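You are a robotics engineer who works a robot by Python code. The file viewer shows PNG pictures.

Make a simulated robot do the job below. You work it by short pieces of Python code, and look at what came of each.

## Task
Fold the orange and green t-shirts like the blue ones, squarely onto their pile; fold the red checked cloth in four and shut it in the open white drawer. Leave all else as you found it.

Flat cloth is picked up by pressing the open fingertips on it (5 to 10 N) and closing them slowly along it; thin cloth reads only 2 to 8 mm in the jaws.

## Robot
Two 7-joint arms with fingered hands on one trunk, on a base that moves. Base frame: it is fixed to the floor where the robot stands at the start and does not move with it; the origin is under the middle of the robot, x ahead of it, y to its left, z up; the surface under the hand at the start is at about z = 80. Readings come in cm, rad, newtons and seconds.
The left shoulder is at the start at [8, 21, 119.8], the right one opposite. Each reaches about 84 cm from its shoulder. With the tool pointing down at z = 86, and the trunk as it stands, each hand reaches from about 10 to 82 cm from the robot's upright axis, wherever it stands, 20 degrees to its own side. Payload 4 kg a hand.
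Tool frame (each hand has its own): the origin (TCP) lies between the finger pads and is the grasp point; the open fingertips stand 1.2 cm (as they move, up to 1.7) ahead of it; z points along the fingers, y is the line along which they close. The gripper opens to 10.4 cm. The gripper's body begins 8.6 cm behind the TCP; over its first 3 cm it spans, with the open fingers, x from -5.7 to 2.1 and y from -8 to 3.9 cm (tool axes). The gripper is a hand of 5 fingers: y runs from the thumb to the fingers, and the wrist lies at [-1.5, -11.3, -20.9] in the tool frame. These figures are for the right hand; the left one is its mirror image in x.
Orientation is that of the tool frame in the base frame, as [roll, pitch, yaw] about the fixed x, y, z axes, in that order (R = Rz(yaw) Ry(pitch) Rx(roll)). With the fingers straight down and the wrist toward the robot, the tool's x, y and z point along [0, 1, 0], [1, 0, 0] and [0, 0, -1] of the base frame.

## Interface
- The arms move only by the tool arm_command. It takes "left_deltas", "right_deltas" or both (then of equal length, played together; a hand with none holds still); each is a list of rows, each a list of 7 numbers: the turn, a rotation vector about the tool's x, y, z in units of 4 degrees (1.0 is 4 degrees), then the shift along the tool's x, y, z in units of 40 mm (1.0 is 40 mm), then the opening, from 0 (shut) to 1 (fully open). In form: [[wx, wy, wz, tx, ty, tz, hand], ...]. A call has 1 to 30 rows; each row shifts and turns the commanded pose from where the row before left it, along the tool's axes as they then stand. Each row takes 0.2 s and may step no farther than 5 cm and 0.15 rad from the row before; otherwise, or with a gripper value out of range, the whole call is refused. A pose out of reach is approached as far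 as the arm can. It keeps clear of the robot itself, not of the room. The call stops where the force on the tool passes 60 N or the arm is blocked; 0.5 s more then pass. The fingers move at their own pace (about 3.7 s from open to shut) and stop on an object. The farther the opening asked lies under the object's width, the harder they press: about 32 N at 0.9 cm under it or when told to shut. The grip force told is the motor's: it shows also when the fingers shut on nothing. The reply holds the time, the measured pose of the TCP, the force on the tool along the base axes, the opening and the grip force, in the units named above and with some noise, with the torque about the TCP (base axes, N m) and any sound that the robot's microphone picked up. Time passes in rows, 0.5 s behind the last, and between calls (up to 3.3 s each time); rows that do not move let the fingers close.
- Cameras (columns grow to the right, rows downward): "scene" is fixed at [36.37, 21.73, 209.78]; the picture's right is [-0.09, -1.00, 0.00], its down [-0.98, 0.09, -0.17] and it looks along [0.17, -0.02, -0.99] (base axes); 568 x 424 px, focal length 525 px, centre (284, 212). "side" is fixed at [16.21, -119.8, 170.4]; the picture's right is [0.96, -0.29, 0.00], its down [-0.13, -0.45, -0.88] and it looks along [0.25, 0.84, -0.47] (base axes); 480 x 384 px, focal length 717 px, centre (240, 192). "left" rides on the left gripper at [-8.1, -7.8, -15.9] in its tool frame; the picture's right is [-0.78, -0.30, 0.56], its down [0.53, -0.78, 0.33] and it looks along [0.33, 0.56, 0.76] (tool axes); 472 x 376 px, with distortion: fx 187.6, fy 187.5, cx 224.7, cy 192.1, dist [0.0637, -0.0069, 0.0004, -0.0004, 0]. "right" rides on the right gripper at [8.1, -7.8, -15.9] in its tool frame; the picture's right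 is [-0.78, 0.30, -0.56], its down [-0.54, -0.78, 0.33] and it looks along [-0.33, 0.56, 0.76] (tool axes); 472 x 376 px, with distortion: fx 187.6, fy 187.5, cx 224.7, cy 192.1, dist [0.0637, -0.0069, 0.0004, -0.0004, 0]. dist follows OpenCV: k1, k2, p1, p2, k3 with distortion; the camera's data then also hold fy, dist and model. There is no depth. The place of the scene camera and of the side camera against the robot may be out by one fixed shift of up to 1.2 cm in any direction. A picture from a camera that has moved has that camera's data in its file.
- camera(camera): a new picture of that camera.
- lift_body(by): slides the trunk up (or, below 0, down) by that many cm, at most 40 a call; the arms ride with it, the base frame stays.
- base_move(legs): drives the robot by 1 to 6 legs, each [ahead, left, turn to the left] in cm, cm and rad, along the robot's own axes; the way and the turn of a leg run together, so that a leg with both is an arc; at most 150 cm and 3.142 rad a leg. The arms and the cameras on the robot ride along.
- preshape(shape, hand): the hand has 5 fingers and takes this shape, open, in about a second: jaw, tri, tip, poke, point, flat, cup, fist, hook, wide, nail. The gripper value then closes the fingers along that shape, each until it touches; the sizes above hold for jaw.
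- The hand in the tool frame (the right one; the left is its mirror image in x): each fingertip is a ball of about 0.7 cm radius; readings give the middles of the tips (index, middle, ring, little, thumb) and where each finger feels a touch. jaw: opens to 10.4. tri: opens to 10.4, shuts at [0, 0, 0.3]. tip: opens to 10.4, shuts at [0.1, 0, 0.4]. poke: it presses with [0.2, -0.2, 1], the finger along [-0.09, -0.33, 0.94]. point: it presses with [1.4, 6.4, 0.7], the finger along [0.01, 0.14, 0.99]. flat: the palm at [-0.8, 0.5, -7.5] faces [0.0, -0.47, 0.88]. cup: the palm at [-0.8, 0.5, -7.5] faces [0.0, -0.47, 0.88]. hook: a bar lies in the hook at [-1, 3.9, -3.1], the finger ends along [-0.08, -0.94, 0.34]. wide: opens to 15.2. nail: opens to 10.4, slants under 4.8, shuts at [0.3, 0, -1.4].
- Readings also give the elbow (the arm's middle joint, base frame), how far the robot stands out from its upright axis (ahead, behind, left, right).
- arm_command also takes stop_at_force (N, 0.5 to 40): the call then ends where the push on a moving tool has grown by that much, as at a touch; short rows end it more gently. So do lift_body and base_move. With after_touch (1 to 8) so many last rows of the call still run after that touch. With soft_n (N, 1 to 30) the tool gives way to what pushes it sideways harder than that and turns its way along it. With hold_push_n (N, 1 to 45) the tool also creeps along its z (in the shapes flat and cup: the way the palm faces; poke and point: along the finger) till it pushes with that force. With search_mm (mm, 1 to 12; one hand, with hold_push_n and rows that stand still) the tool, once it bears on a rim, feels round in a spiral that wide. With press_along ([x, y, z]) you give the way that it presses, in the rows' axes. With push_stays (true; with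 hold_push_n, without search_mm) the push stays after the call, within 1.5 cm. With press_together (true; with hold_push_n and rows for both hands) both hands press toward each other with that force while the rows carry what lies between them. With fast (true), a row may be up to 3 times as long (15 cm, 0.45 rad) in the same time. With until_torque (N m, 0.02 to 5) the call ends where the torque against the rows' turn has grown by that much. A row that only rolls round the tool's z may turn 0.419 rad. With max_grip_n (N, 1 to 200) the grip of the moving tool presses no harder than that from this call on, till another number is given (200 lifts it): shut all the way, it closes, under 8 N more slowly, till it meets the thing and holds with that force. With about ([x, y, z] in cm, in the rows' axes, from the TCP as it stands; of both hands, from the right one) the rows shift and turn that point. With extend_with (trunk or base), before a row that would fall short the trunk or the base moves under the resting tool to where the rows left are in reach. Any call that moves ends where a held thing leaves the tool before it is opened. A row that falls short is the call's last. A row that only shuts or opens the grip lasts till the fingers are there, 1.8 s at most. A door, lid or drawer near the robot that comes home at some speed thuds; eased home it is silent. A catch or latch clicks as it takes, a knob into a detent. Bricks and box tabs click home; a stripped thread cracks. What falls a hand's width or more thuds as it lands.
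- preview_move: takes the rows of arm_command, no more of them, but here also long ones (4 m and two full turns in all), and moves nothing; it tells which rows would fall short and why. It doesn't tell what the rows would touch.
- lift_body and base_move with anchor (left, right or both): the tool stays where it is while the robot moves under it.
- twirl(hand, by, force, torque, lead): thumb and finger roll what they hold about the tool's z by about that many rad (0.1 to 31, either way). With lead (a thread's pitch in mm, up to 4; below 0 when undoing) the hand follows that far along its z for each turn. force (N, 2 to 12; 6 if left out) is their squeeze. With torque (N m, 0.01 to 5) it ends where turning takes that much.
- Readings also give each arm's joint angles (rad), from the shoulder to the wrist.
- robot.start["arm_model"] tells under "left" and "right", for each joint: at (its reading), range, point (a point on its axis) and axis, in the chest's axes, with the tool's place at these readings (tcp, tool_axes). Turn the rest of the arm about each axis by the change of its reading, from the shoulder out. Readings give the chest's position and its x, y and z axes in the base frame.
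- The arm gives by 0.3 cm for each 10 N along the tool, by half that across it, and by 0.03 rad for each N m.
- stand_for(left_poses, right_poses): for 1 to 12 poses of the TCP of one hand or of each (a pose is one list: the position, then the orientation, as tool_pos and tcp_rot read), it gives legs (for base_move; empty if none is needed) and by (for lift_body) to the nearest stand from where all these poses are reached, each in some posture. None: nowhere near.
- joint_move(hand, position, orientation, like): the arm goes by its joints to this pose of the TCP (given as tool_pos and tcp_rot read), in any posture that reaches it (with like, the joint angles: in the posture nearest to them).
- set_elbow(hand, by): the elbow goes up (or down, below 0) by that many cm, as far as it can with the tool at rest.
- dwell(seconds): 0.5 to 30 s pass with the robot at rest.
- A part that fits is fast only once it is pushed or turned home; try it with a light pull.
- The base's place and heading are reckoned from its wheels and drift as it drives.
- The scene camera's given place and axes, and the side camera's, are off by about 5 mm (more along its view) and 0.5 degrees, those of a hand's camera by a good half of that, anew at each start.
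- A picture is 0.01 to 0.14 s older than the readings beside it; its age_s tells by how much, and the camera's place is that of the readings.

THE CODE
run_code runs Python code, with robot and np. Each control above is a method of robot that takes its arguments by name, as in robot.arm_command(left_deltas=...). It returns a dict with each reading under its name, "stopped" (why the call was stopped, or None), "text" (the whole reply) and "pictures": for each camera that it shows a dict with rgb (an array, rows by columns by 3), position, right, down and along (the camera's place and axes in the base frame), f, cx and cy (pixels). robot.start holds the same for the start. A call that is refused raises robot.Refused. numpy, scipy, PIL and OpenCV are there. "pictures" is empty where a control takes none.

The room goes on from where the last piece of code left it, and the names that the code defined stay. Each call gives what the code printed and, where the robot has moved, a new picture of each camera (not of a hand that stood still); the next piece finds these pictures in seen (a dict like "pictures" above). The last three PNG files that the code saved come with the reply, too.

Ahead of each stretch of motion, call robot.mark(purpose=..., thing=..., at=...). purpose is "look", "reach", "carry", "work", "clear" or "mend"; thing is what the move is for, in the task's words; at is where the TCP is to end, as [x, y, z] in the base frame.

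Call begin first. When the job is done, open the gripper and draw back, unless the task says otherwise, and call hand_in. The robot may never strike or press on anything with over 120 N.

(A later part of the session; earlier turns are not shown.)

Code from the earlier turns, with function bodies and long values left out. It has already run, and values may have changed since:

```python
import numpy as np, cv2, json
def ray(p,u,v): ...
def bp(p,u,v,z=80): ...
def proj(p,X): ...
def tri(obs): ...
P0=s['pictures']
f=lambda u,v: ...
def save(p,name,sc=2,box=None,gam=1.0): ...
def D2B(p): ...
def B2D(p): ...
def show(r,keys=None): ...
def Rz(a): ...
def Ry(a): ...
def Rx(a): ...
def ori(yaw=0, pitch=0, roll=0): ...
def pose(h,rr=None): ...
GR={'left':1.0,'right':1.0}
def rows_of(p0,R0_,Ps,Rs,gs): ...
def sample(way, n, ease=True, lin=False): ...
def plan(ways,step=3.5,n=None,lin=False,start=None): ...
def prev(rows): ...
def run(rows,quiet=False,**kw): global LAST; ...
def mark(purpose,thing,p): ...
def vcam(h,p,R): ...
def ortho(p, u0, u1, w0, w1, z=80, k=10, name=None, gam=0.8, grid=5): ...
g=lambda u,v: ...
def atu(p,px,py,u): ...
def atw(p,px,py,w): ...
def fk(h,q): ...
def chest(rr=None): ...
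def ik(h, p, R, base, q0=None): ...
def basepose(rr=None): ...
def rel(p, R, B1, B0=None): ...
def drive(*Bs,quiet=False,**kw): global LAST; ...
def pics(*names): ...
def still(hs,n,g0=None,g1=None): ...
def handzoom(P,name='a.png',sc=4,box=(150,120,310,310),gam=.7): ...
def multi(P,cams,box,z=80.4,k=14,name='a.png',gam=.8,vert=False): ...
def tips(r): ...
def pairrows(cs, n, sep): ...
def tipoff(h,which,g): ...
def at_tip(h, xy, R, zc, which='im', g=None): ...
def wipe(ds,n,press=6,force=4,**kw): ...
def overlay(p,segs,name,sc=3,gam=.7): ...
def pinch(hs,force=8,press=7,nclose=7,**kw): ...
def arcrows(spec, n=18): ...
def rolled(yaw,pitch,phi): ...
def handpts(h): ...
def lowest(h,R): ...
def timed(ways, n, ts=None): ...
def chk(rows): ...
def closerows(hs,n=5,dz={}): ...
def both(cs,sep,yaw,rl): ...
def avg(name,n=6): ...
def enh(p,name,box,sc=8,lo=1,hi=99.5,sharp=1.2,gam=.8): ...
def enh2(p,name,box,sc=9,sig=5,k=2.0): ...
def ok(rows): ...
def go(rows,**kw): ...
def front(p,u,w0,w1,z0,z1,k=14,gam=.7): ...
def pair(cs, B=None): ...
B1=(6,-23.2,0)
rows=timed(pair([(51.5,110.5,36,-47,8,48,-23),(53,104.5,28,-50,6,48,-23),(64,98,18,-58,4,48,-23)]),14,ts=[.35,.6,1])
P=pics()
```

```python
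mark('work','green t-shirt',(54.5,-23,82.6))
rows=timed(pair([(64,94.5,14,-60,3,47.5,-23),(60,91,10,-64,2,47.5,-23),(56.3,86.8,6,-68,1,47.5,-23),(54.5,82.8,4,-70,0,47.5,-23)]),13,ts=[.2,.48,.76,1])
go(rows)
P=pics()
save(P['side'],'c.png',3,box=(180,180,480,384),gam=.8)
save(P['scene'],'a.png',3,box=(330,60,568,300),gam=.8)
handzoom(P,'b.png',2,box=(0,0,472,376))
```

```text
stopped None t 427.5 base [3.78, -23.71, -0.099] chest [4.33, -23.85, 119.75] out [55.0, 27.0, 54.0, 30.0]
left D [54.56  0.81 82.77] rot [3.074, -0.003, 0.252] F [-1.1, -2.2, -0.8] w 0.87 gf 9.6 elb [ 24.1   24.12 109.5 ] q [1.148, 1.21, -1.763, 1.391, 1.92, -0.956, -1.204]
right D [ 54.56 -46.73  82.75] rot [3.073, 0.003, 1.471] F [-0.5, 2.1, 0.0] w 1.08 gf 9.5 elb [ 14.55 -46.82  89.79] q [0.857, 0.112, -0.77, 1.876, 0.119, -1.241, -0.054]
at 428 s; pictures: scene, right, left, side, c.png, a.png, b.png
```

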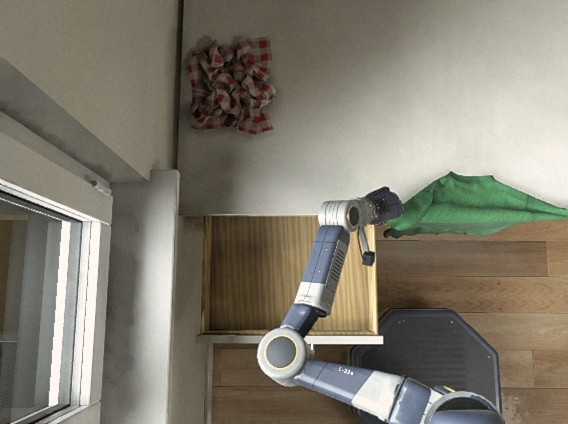

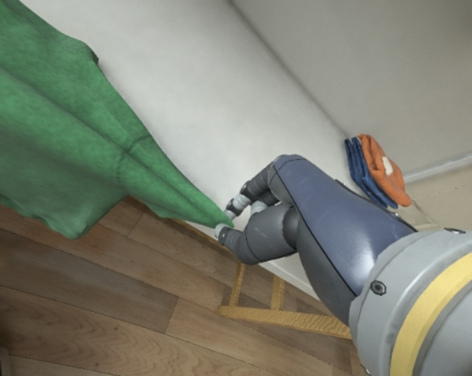

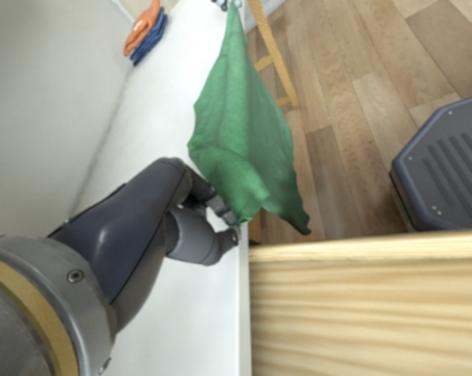

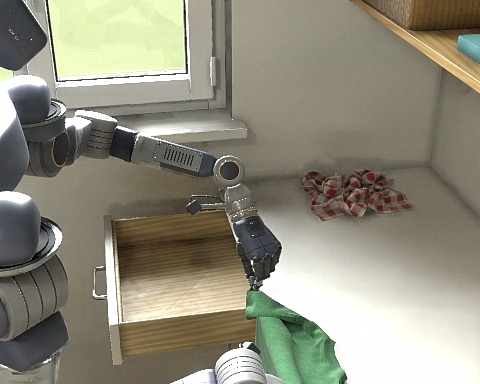

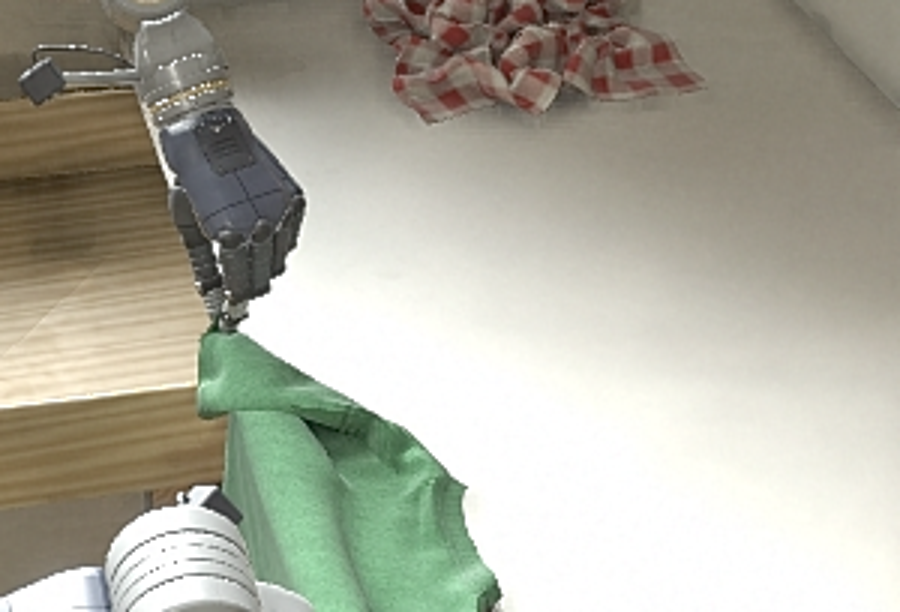

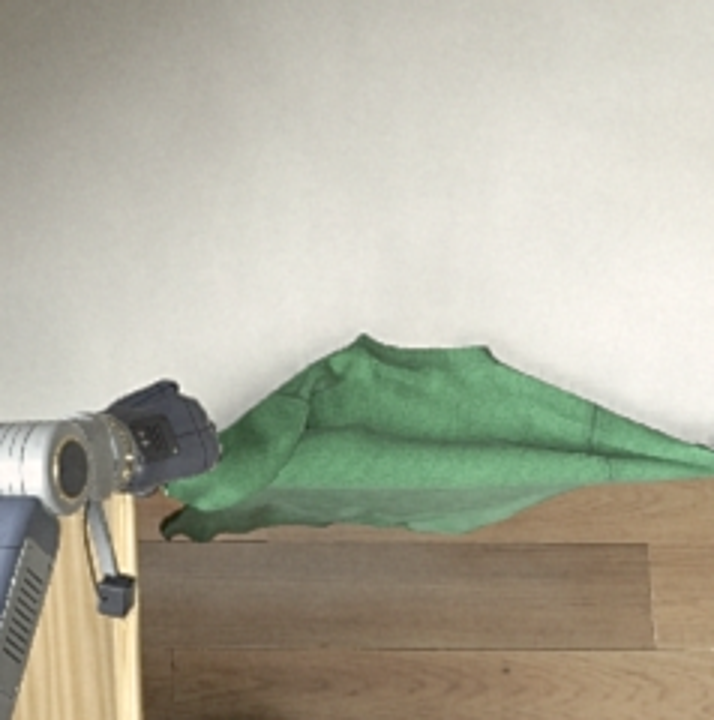

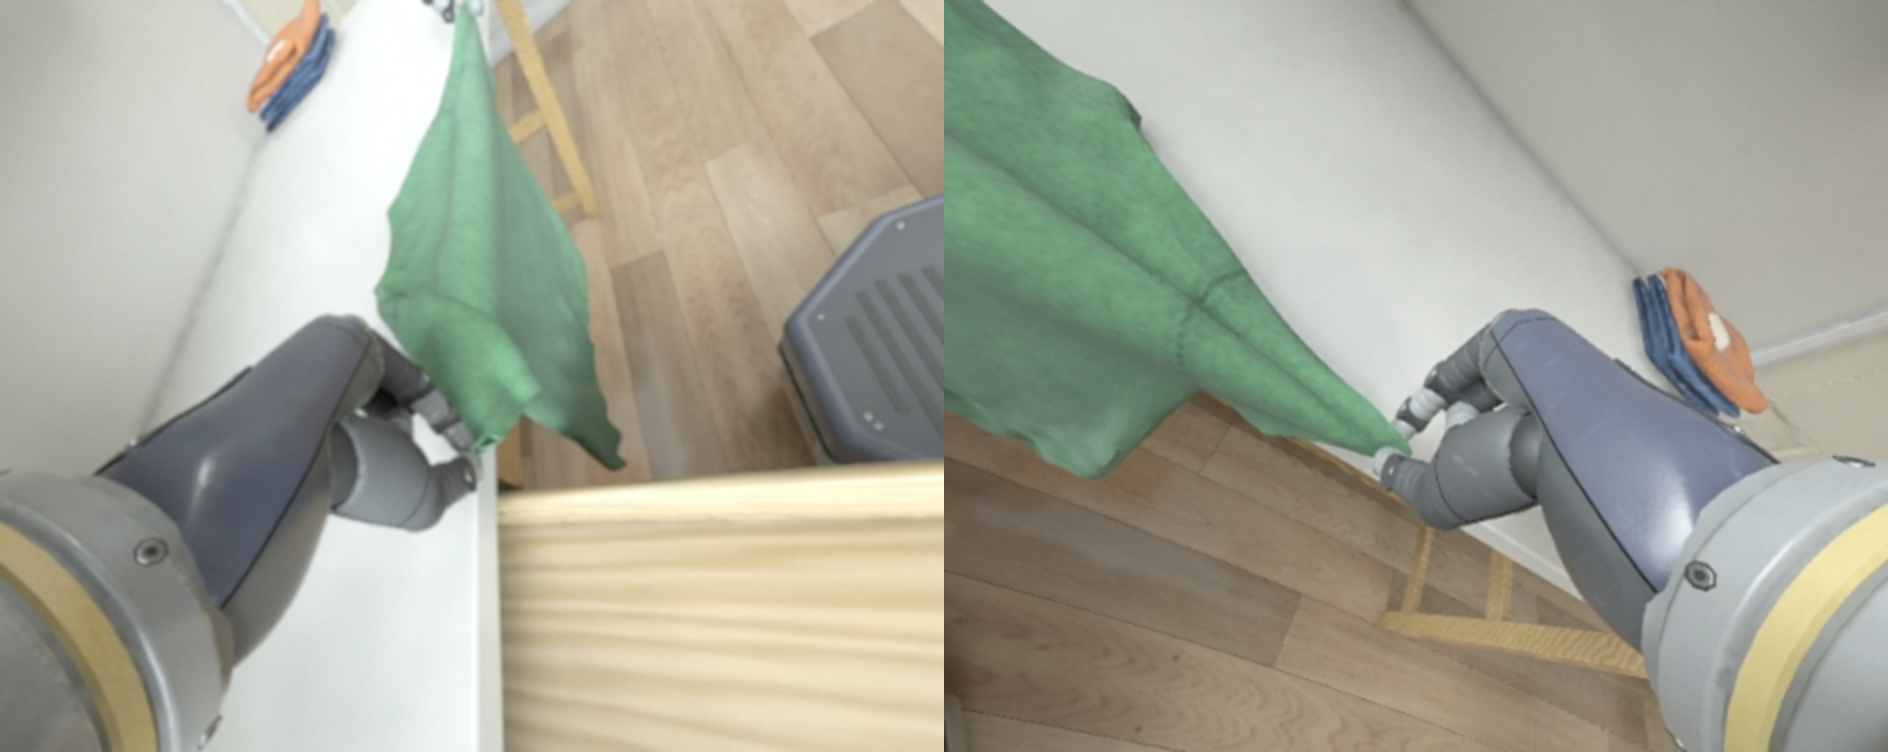

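```python
mark('work','green t-shirt',(88,-23,81.7))
rows=timed(pair([(56.5,81.8,3,-72,-2,47,-23),(66,81.6,2,-75,-4,47,-23)]),9,ts=[.3,1])
go(rows)
P=pics()
save(P['side'],'c.png',3,box=(180,180,480,384),gam=.8)
save(P['scene'],'a.png',3,box=(330,60,568,300),gam=.8)
handzoom(P,'b.png',2,box=(0,0,472,376))
```

```text
stopped None t 430.4 base [3.78, -23.71, -0.099] chest [4.41, -23.89, 119.82] out [66.0, 27.0, 47.0, 36.0]
left D [65.95  0.47 81.61] rot [3.107, 0.004, 0.164] F [-1.7, -1.8, 0.6] w 0.88 gf 9.6 elb [ 35.26  16.76 109.8 ] q [0.67, 1.229, -1.59, 0.716, 2.063, -1.152, -1.48]
right D [ 66.02 -46.47  81.66] rot [3.103, -0.002, 1.407] F [-0.5, 1.9, -0.2] w 1.08 gf 9.7 elb [ 25.46 -53.61  93.5 ] q [0.595, 0.546, -0.777, 1.414, 0.201, -1.143, 0.286]
at 431 s; pictures: scene, right, left, side, c.png, a.png, b.png
```

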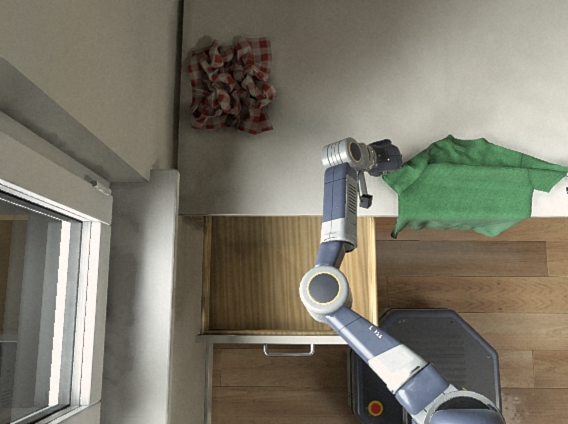

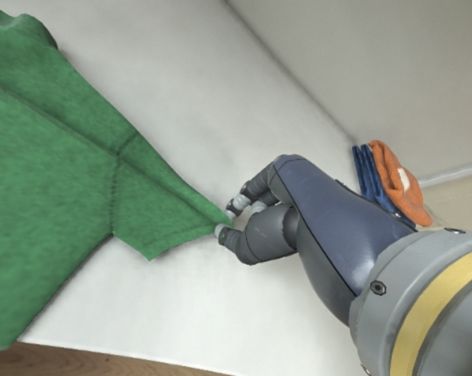

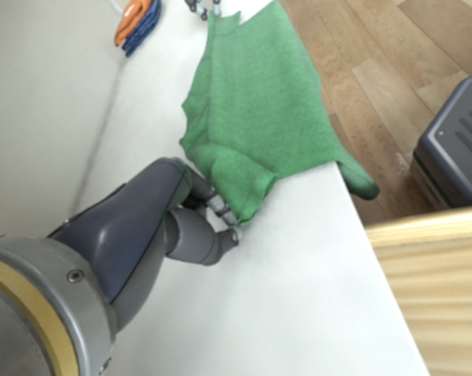

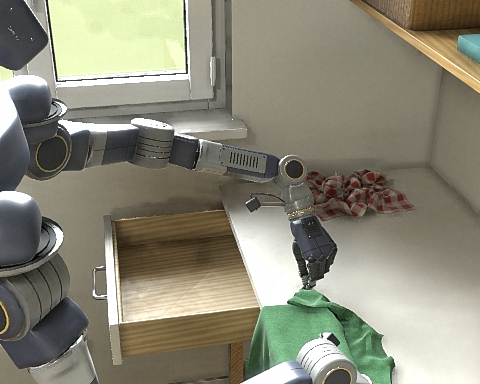

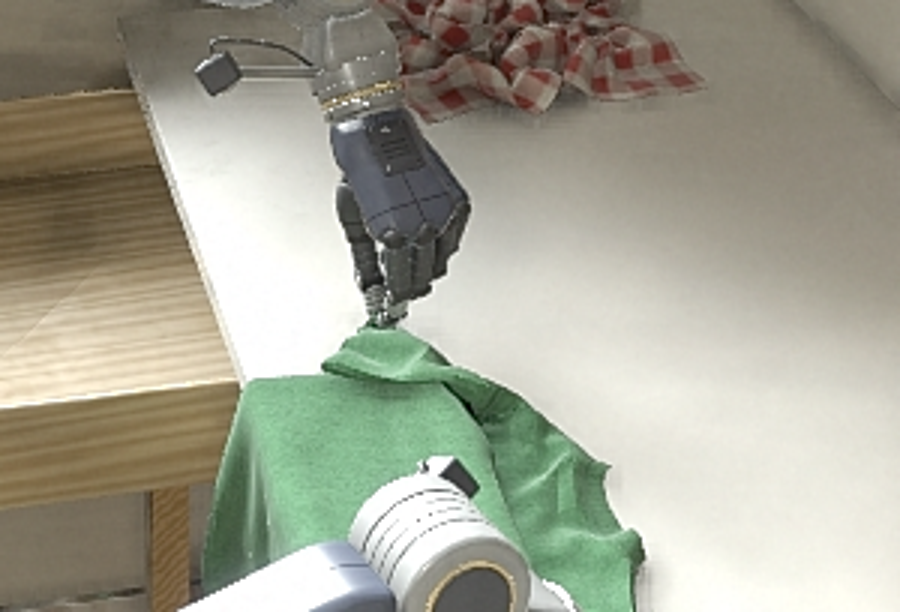

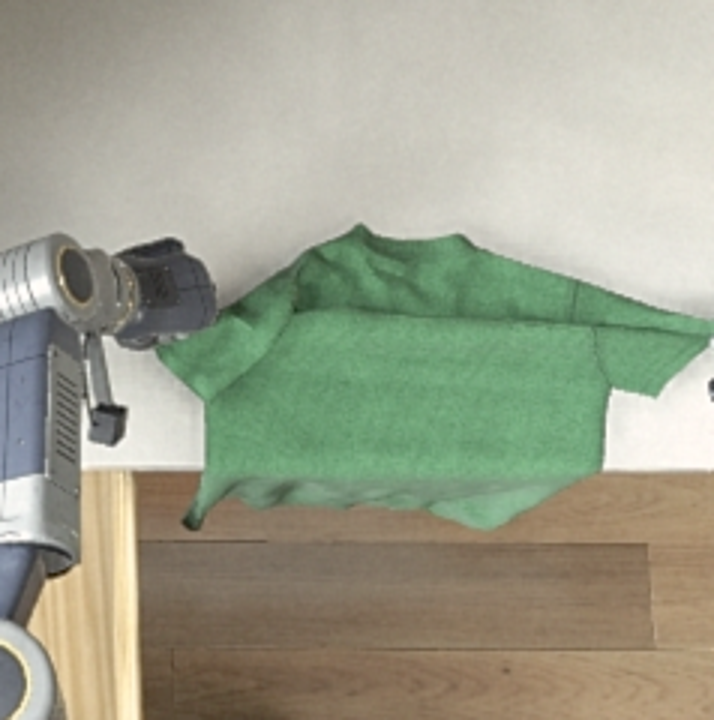

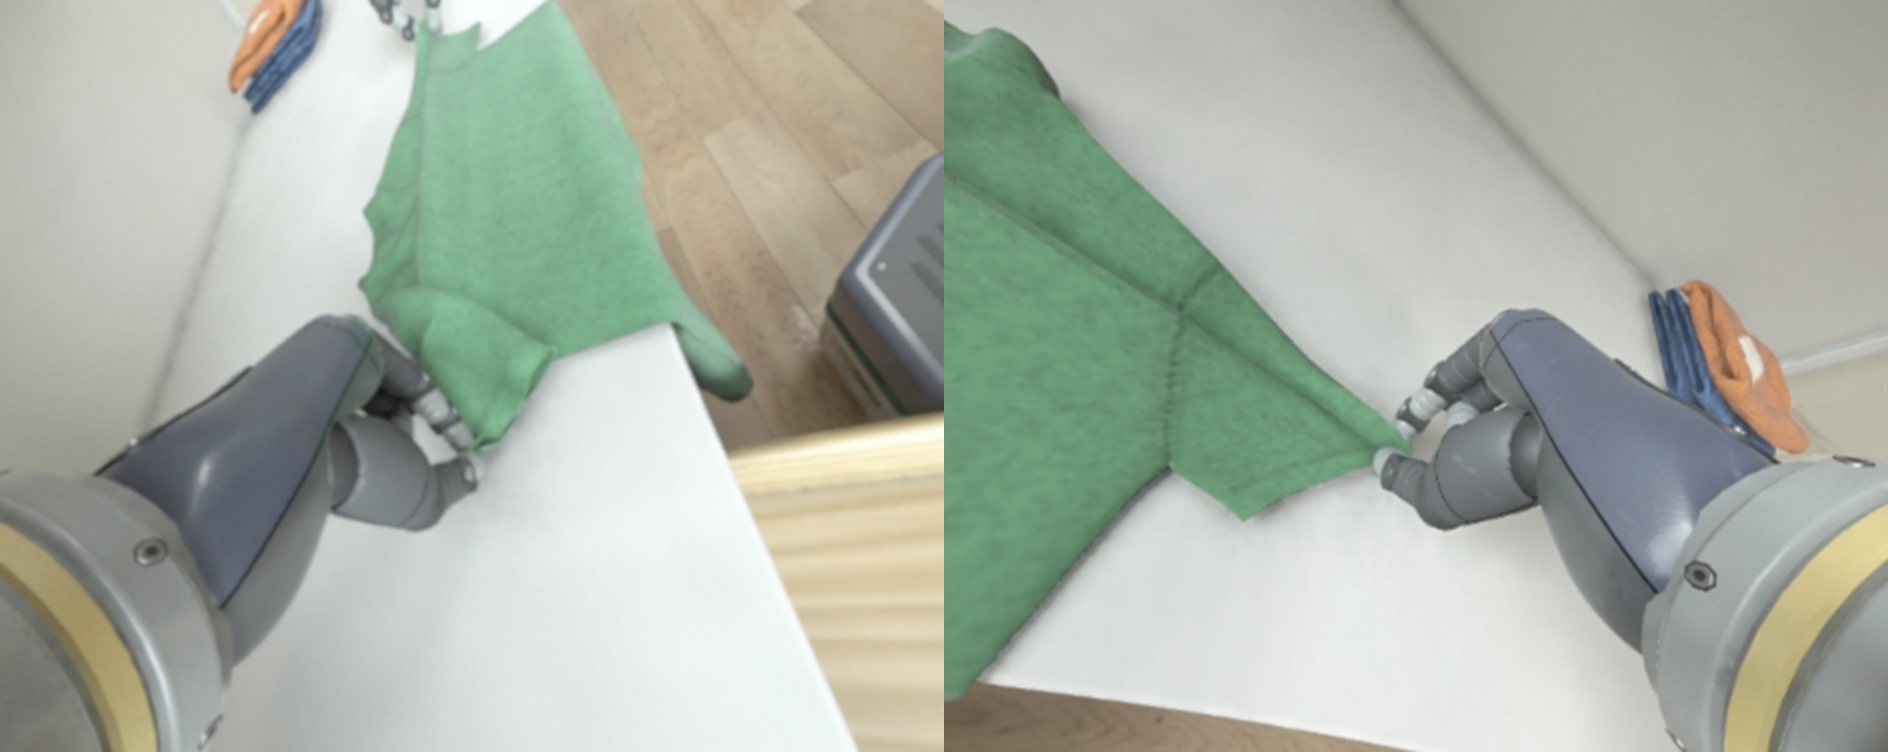

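```python
drive((30,-23.2,0))
P=pics()
save(P['side'],'c.png',4,box=(240,220,480,384),gam=.8)
multi(P,['scene','left','right'],(52,108,-50,5),z=80.6,k=11,name='a.png',gam=.7)
handzoom(P,'b.png',2,box=(0,0,472,376))
```

```text
stopped None t 435.3 base [27.43, -25.63, -0.09] chest [28.07, -25.9, 119.82] out [66.0, 27.0, 47.0, 36.0]
left D [89.53  1.15 81.64] rot [3.107, 0.002, 0.171] F [-1.1, -1.3, 0.0] w 0.88 gf 10.2 elb [ 58.72  17.21 109.8 ] q [0.67, 1.23, -1.59, 0.719, 2.061, -1.152, -1.478]
right D [ 89.91 -45.79  81.67] rot [3.102, -0.002, 1.414] F [-0.7, 0.4, -1.5] w 1.07 gf 9.8 elb [ 49.43 -53.21  93.4 ] q [0.595, 0.546, -0.777, 1.415, 0.199, -1.141, 0.286]
base D [ 29.76 -22.88   0.34]
at 435 s; pictures: scene, right, left, side, c.png, a.png, b.png
```

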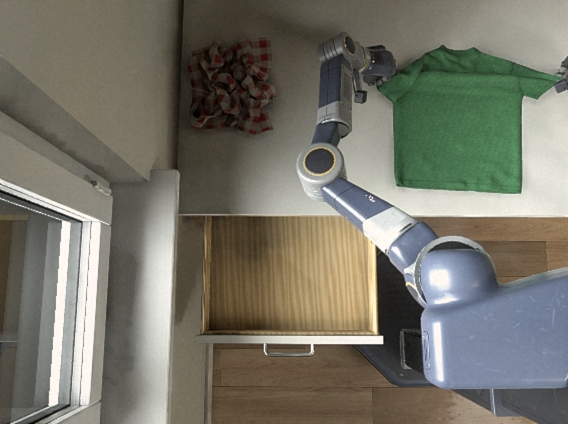

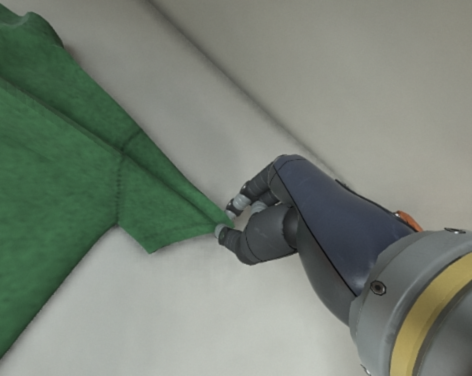

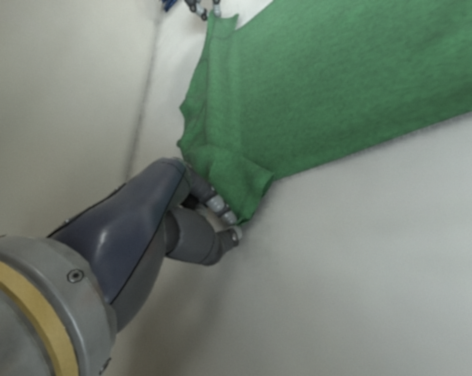

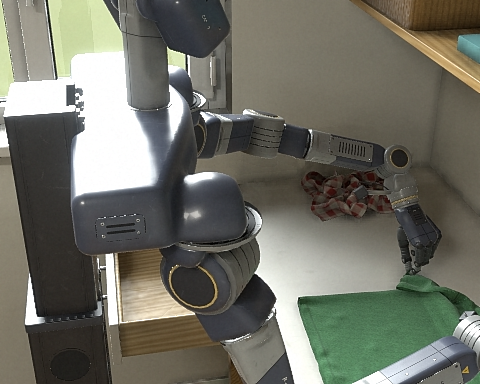

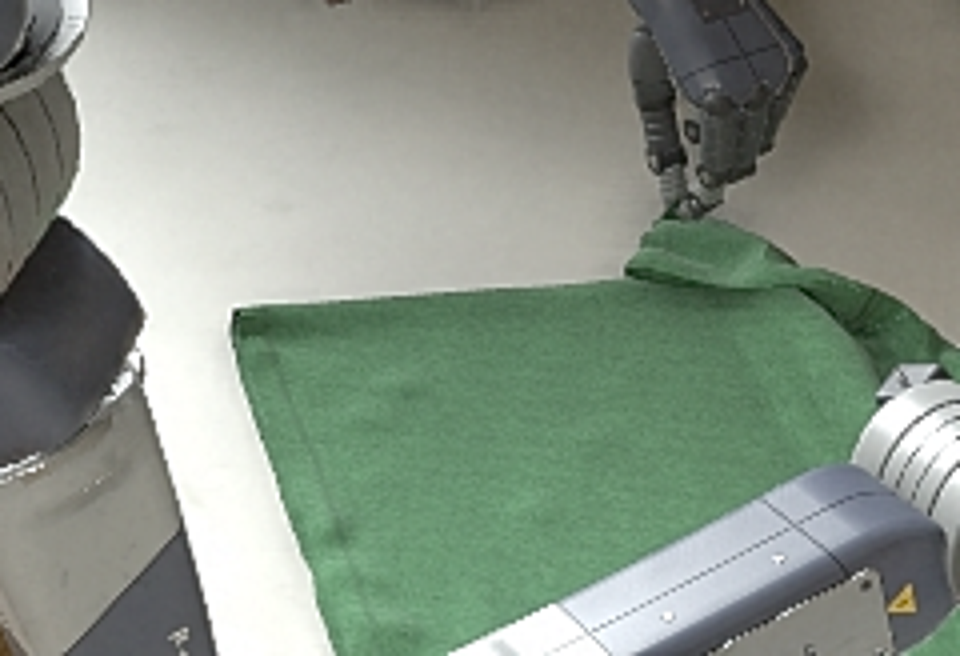

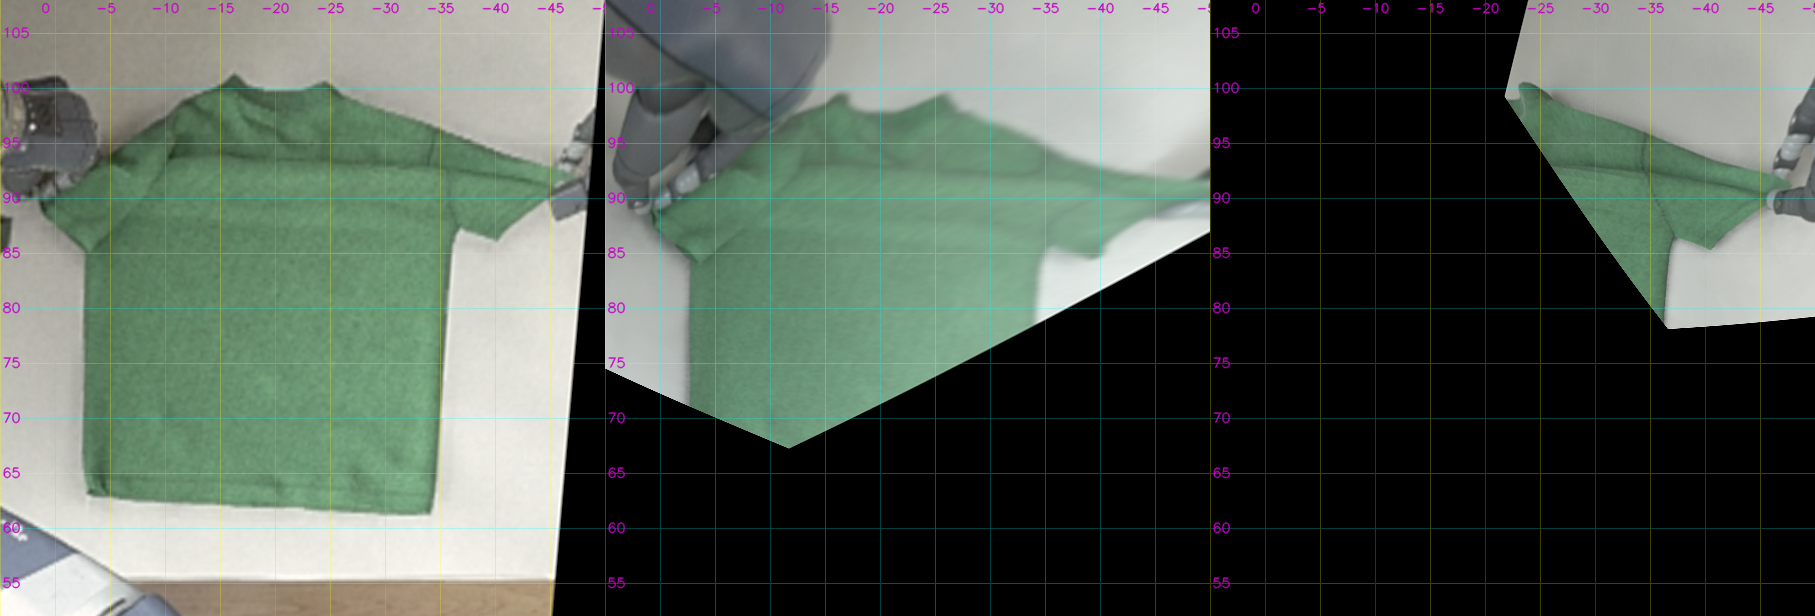

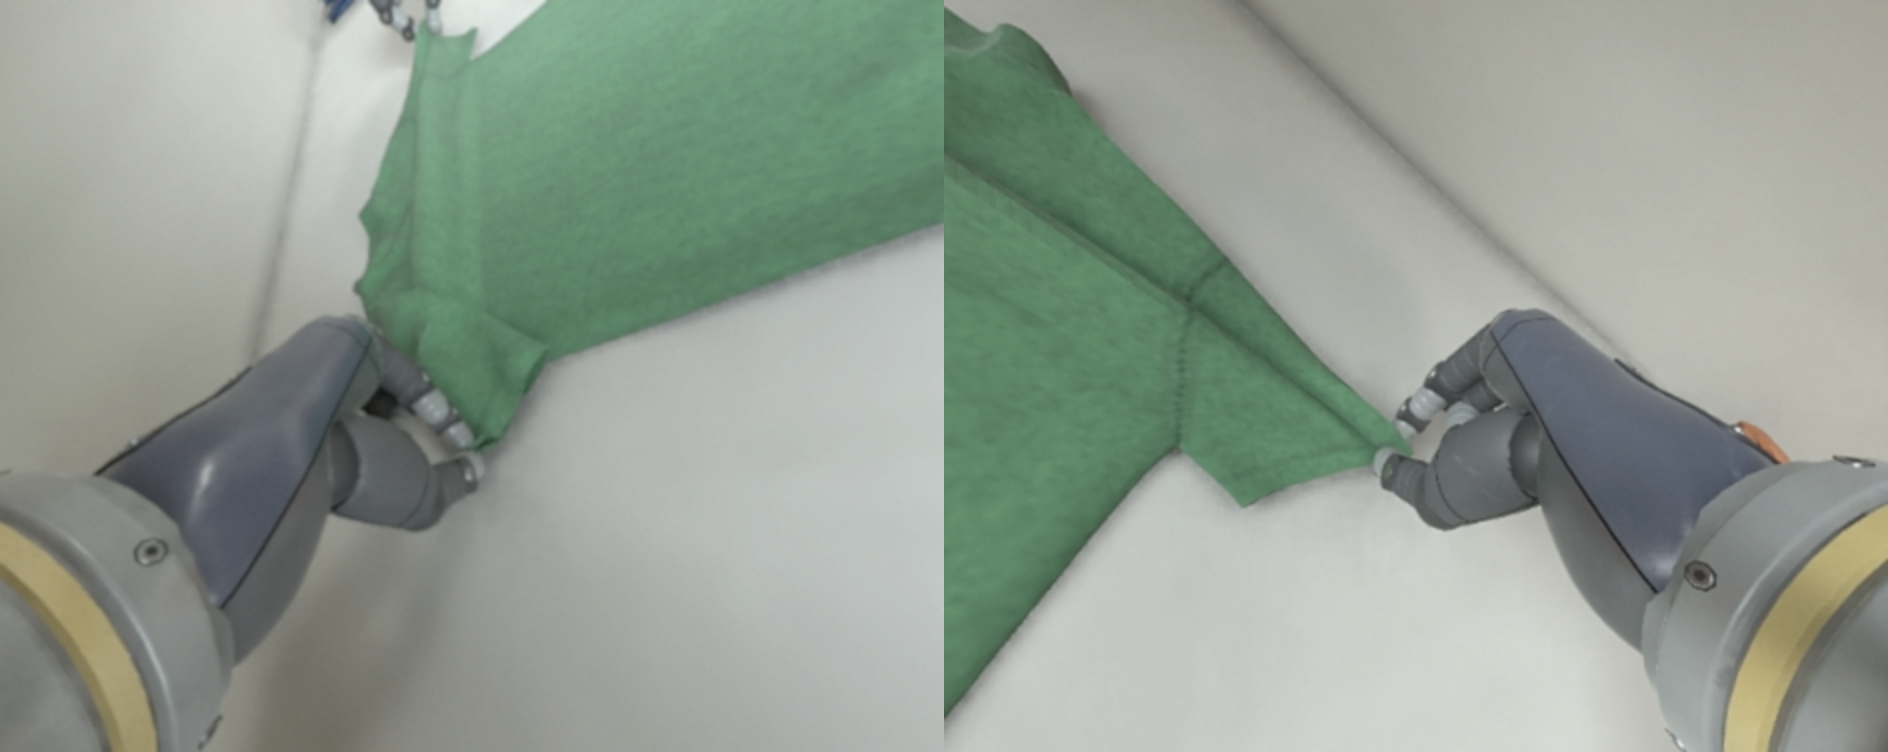

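```python
qs={'left':[.6,1.1,-1.4,1.0,1.6,-1,-1],'right':[.5,.5,-.9,1.6,.4,-1.3,0]}
for B in [(35.5,-20,0,119.8),(35.5,-20,-8,119.8)]:
    print(B)
    for h,p,R in [('left',(100,-20.5,81.2),ori(-80,2)),('left',(100,-20.5,81.2),ori(-65,2)),('right',(76,-19,81.2),ori(88,2)),('left',(59.5,-32.5,81.2),ori(-85,2)),('left',(59.5,-24,82.5),ori(-85,40)),('right',(59.5,-4,81.2),ori(85,2)),('right',(59.5,-12,82.5),ori(85,40)),('right',(93,-45,81.2),ori(-10,2,0)),('right',(93,-20,84),ori(-10,2,-27)),('left',(93,6,81.2),ori(10,2,0)),('left',(93,-18,84),ori(10,2,27))]:
        q,e,pts=ik(h,p,R,B,q0=qs[h]);print('  ',h,p,round(e,2),np.round(q,2),np.round(pts[3],0))
A={h:avg(h,4) for h in('left','scene')}
enh(A['left'],'a.png',(170,90,300,250),7,lo=.5,hi=80,sharp=1.0,gam=.8)
enh(A['scene'],'b.png',(370,30,568,125),7,lo=.5,hi=60,sharp=.8,gam=.8)
```

```text
(35.5, -20, 0, 119.8)
   left (100, -20.5, 81.2) 0.01 [-0.11  1.24 -1.17  0.12  1.84 -1.1  -1.45] [ 71.  -0. 109.]
   left (100, -20.5, 81.2) 0.0 [ 0.09  1.16 -1.3   0.53  1.69 -0.88 -0.95] [ 70.   5. 107.]
   right (76, -19, 81.2) 0.0 [ 0.45  0.47 -1.01  1.57  0.94 -1.39 -0.91] [ 54. -48.  93.]
   left (59.5, -32.5, 81.2) 0.0 [ 0.4   0.48 -1.65  1.87  0.57 -1.12 -0.11] [55.  8. 93.]
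   left (59.5, -24, 82.5) 0.0 [ 1.59  0.71 -2.5   1.86  2.03 -0.56 -1.76] [42. 22. 98.]
   right (59.5, -4, 81.2) 0.0 [ 0.06  0.35 -1.27  1.76  0.48 -1.19 -0.19] [ 53. -44.  91.]
   right (59.5, -12, 82.5) 0.0 [ 0.38 -0.46 -0.48  1.83  1.16 -1.37 -1.68] [ 29. -36.  94.]
   right (93, -45, 81.2) 0.0 [ 0.62  0.48 -0.75  1.47  0.11 -1.17  0.35] [ 53. -49.  93.]
   right (93, -20, 84) 0.0 [-0.3   0.97 -0.97  0.85 -0.05 -1.63  0.98] [ 67. -35. 102.]
   left (93, 6, 81.2) 0.0 [ 0.85  0.63 -1.13  1.46  0.25 -1.13  0.51] [53. 15. 95.]
   left (93, -18, 84) 0.0 [-0.14  1.21 -1.59  0.94  0.51 -1.58  1.22] [ 71.  -1. 109.]
(35.5, -20, -8, 119.8)
   left (100, -20.5, 81.2) 0.0 [ 0.26  1.15 -1.26  0.53  1.75 -1.05 -1.24] [ 73.   5. 107.]
   left (100, -20.5, 81.2) 0.0 [ 0.38  1.12 -1.37  0.78  1.6  -0.86 -0.82] [ 72.   8. 106.]
   right (76, -19, 81.2) 0.0 [ 0.22  0.57 -0.97  1.44  1.01 -1.34 -0.92] [ 54. -49.  94.]
   left (59.5, -32.5, 81.2) 0.0 [ 0.68  0.46 -1.84  1.95  0.49 -1.12 -0.05] [57.  8. 93.]
   left (59.5, -24, 82.5) 1.2 [ 1.6   0.85 -2.55  1.9   2.33 -0.45 -1.98] [ 48.  23. 101.]
   right (59.5, -4, 81.2) 0.0 [-0.13  0.46 -1.23  1.68  0.58 -1.15 -0.2 ] [ 53. -44.  93.]
   right (59.5, -12, 82.5) 0.0 [ 0.36 -0.36 -0.63  1.76  1.15 -1.35 -1.62] [ 29. -37.  92.]
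   right (93, -45, 81.2) 0.0 [ 0.43  0.59 -0.79  1.34  0.15 -1.14  0.43] [ 53. -51.  94.]
   right (93, -20, 84) 0.0 [-0.51  1.07 -0.99  0.64  0.02 -1.52  0.98] [ 65. -34. 105.]
   left (93, 6, 81.2) 0.0 [ 1.08  0.5  -1.08  1.57  0.21 -1.16  0.39] [53. 12. 93.]
   left (93, -18, 84) 0.0 [ 0.09  1.13 -1.54  1.11  0.4  -1.68  1.24] [ 73.   0. 107.]
at 435 s; pictures: a.png, b.png
```

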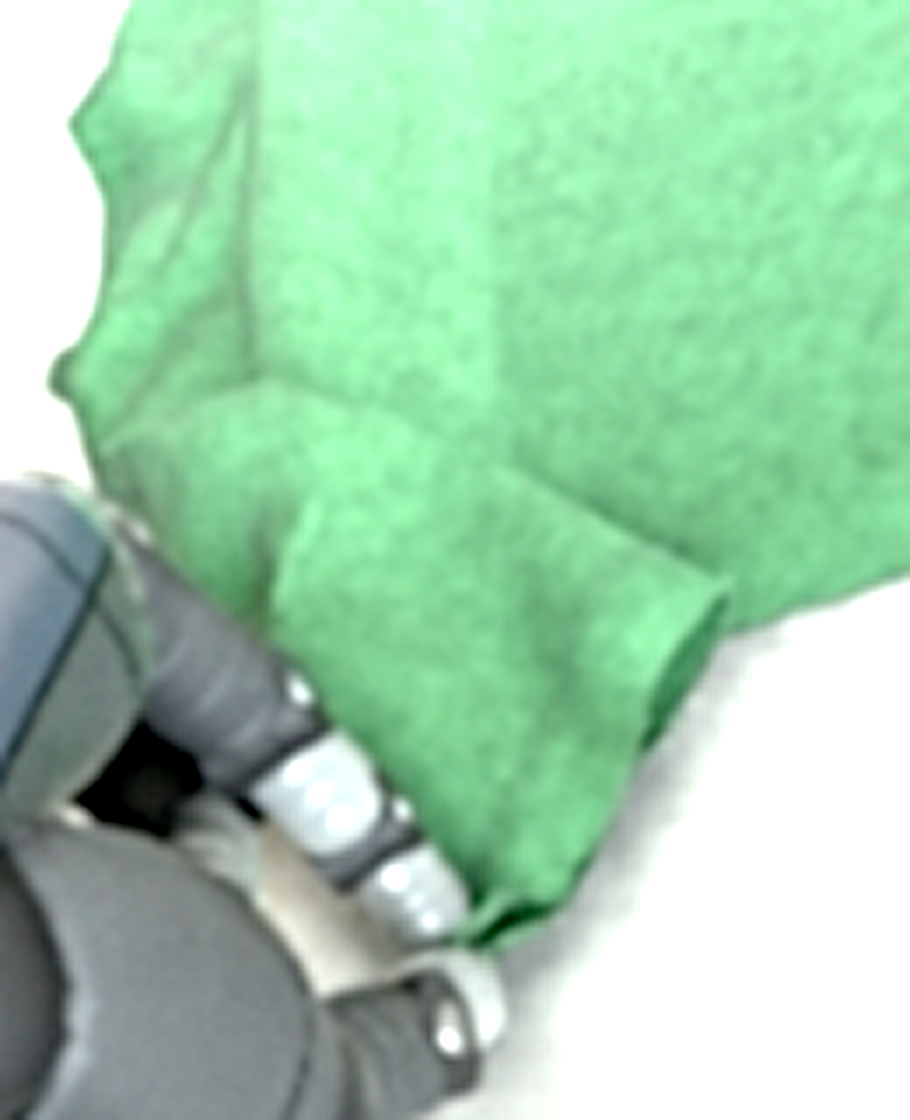

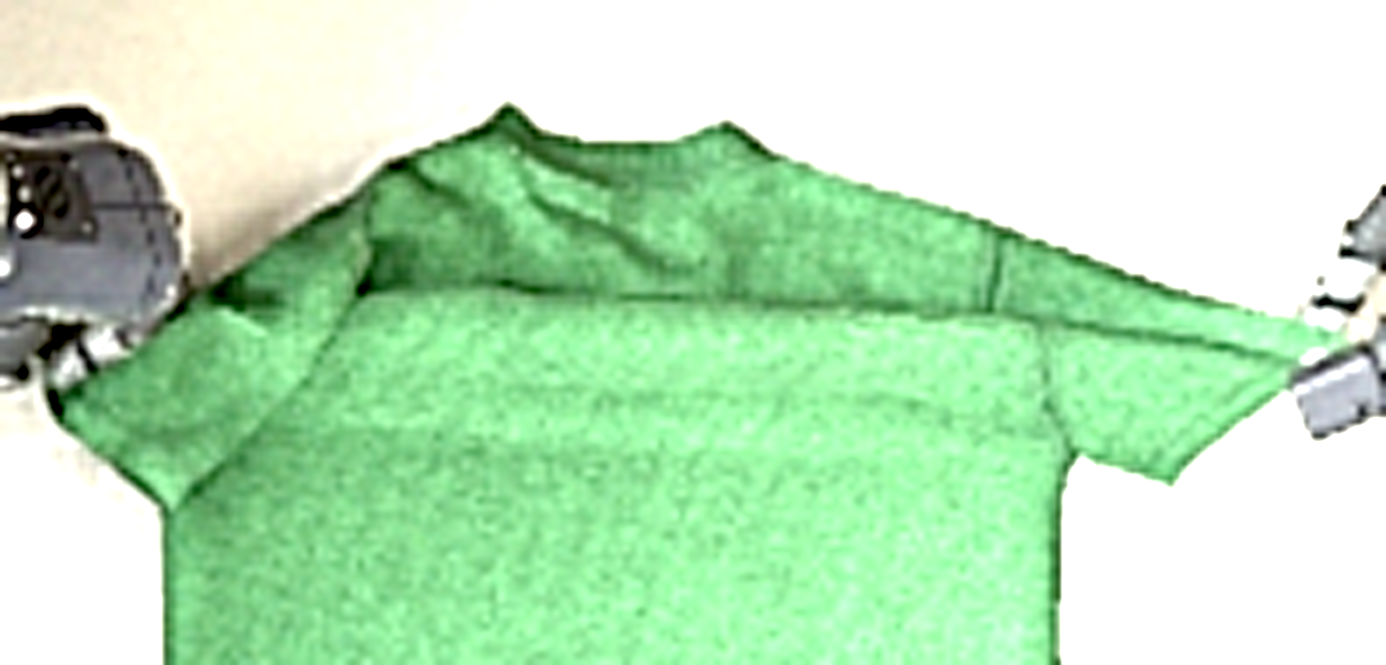

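```python
mark('clear','green t-shirt',(88,-10,88))
pl,Rl=pose('left');pr,Rr=pose('right')
B1=(35.5,-20,-4)
wl=rel((96,-19,88),ori(-78,2),B1);wr=rel((80,-22,88),ori(75,2),B1)
rows=timed({'left':[(pl+[0,0,.3],Rl,.22),(pl+[0,.5,5.5],Rl,.35),(wl[0],wl[1],.65)],
            'right':[(pr+[0,0,.3],Rr,.22),(pr+[-1,0,5.5],ori(5,2),.35),(wr[0],wr[1],.8)]},23,ts=[.22,.42,1])
go(rows,quiet=True)
drive(B1)
P=pics()
multi(P,['scene','left','right'],(52,108,-50,5),z=80.6,k=11,name='a.png',gam=.7)
```

```text
stopped None t 442.4 base [33.82, -23.39, -0.163] chest [34.06, -23.57, 119.78] out [66.0, 27.0, 42.0, 36.0]
left D [ 95.89 -18.99  87.97] rot [3.109, -0.002, 0.11] F [-0.6, -0.3, -0.9] w 6.43 gf 0.0 elb [ 72.05  12.36 113.6 ] q [0.429, 1.36, -1.641, 0.981, 1.976, -0.925, -0.953]
right D [ 79.98 -21.96  87.96] rot [3.108, 0.003, 2.78] F [1.5, 1.7, -1.7] w 8.41 gf 0.1 elb [ 56.94 -50.88  95.2 ] q [0.393, 0.648, -0.962, 1.637, 0.969, -1.424, -0.614]
base D [ 35.91 -20.04  -3.84]
at 442 s; pictures: scene, right, left, side, a.png
```

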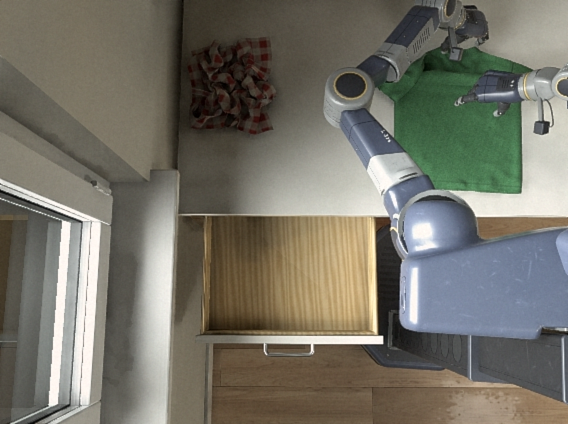

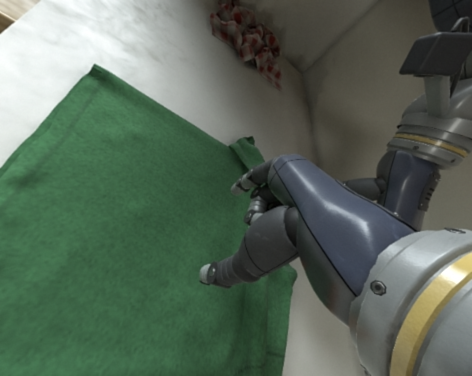

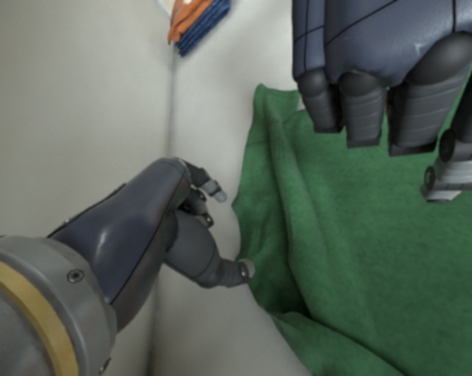

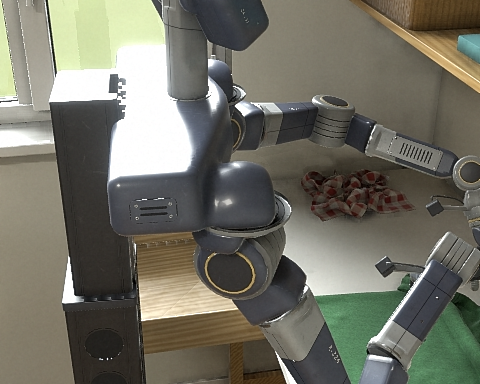

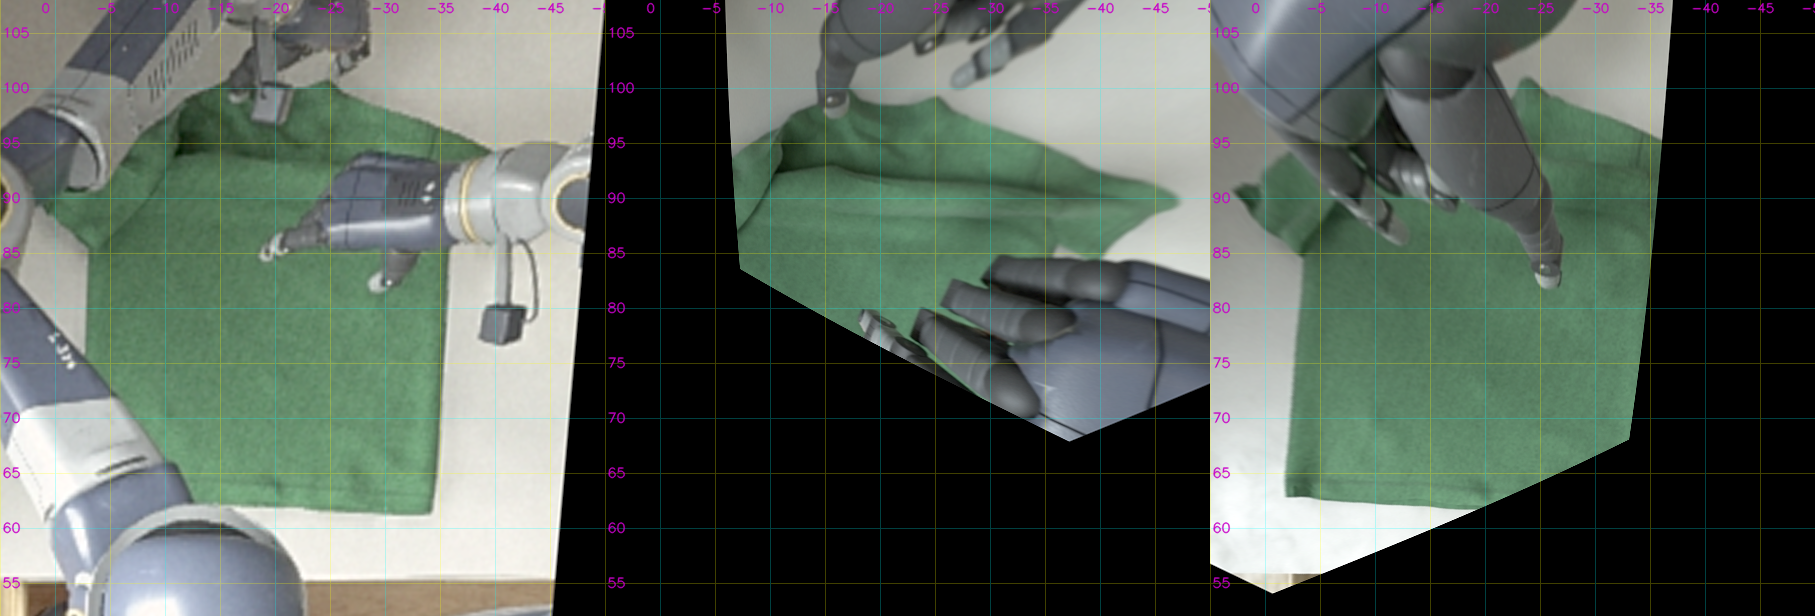

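```python
mark('reach','green t-shirt',(96,-20.6,81.5))
rows=timed({'left':[((96,-20.6,82.6),ori(-82,2),.72)],'right':[((79,-19.3,82.3),ori(86,2),.9)]},6)
go(rows,quiet=True)
mark('work','green t-shirt',(99.3,-20.3,81.3))
n=9;rows={}
for h,d,g1 in(('left',(3.3,0.3),.92),('right',(-3.2,0),.9)):
    p,R=pose(h);t=R.T@np.array([d[0],d[1],0.])/4/n
    rows[h]=[[0,0,0,0,0,0,GR[h]]]*6+[[0,0,0,*map(float,t),float(g)] for g in np.linspace(GR[h],g1,n+1)[1:]]
go(rows,hold_push_n=7)
P=pics()
multi(P,['scene','left','right'],(52,108,-50,10),z=80.6,k=10,name='a.png',gam=.7)
handzoom(P,'b.png',2,box=(0,0,472,376))
```

```text
stopped None t 447.6 base [33.8, -23.39, -0.163] chest [33.87, -23.58, 119.78] out [70.0, 27.0, 34.0, 35.0]
left D [ 99.35 -20.47  81.15] rot [3.117, 0.002, 0.049] F [-2.6, 0.1, 7.6] w 9.16 gf 0.1 elb [ 73.08   4.73 109.5 ] q [0.159, 1.225, -1.494, 0.478, 2.011, -1.021, -1.299]
right D [ 75.96 -19.21  81.26] rot [3.112, 0.005, 2.979] F [3.3, 1.9, 5.4] w 9.23 gf 1.2 elb [ 53.97 -49.25  93.1 ] q [0.377, 0.511, -1.042, 1.557, 0.951, -1.351, -0.855]
at 448 s; pictures: scene, right, left, side, a.png, b.png
```

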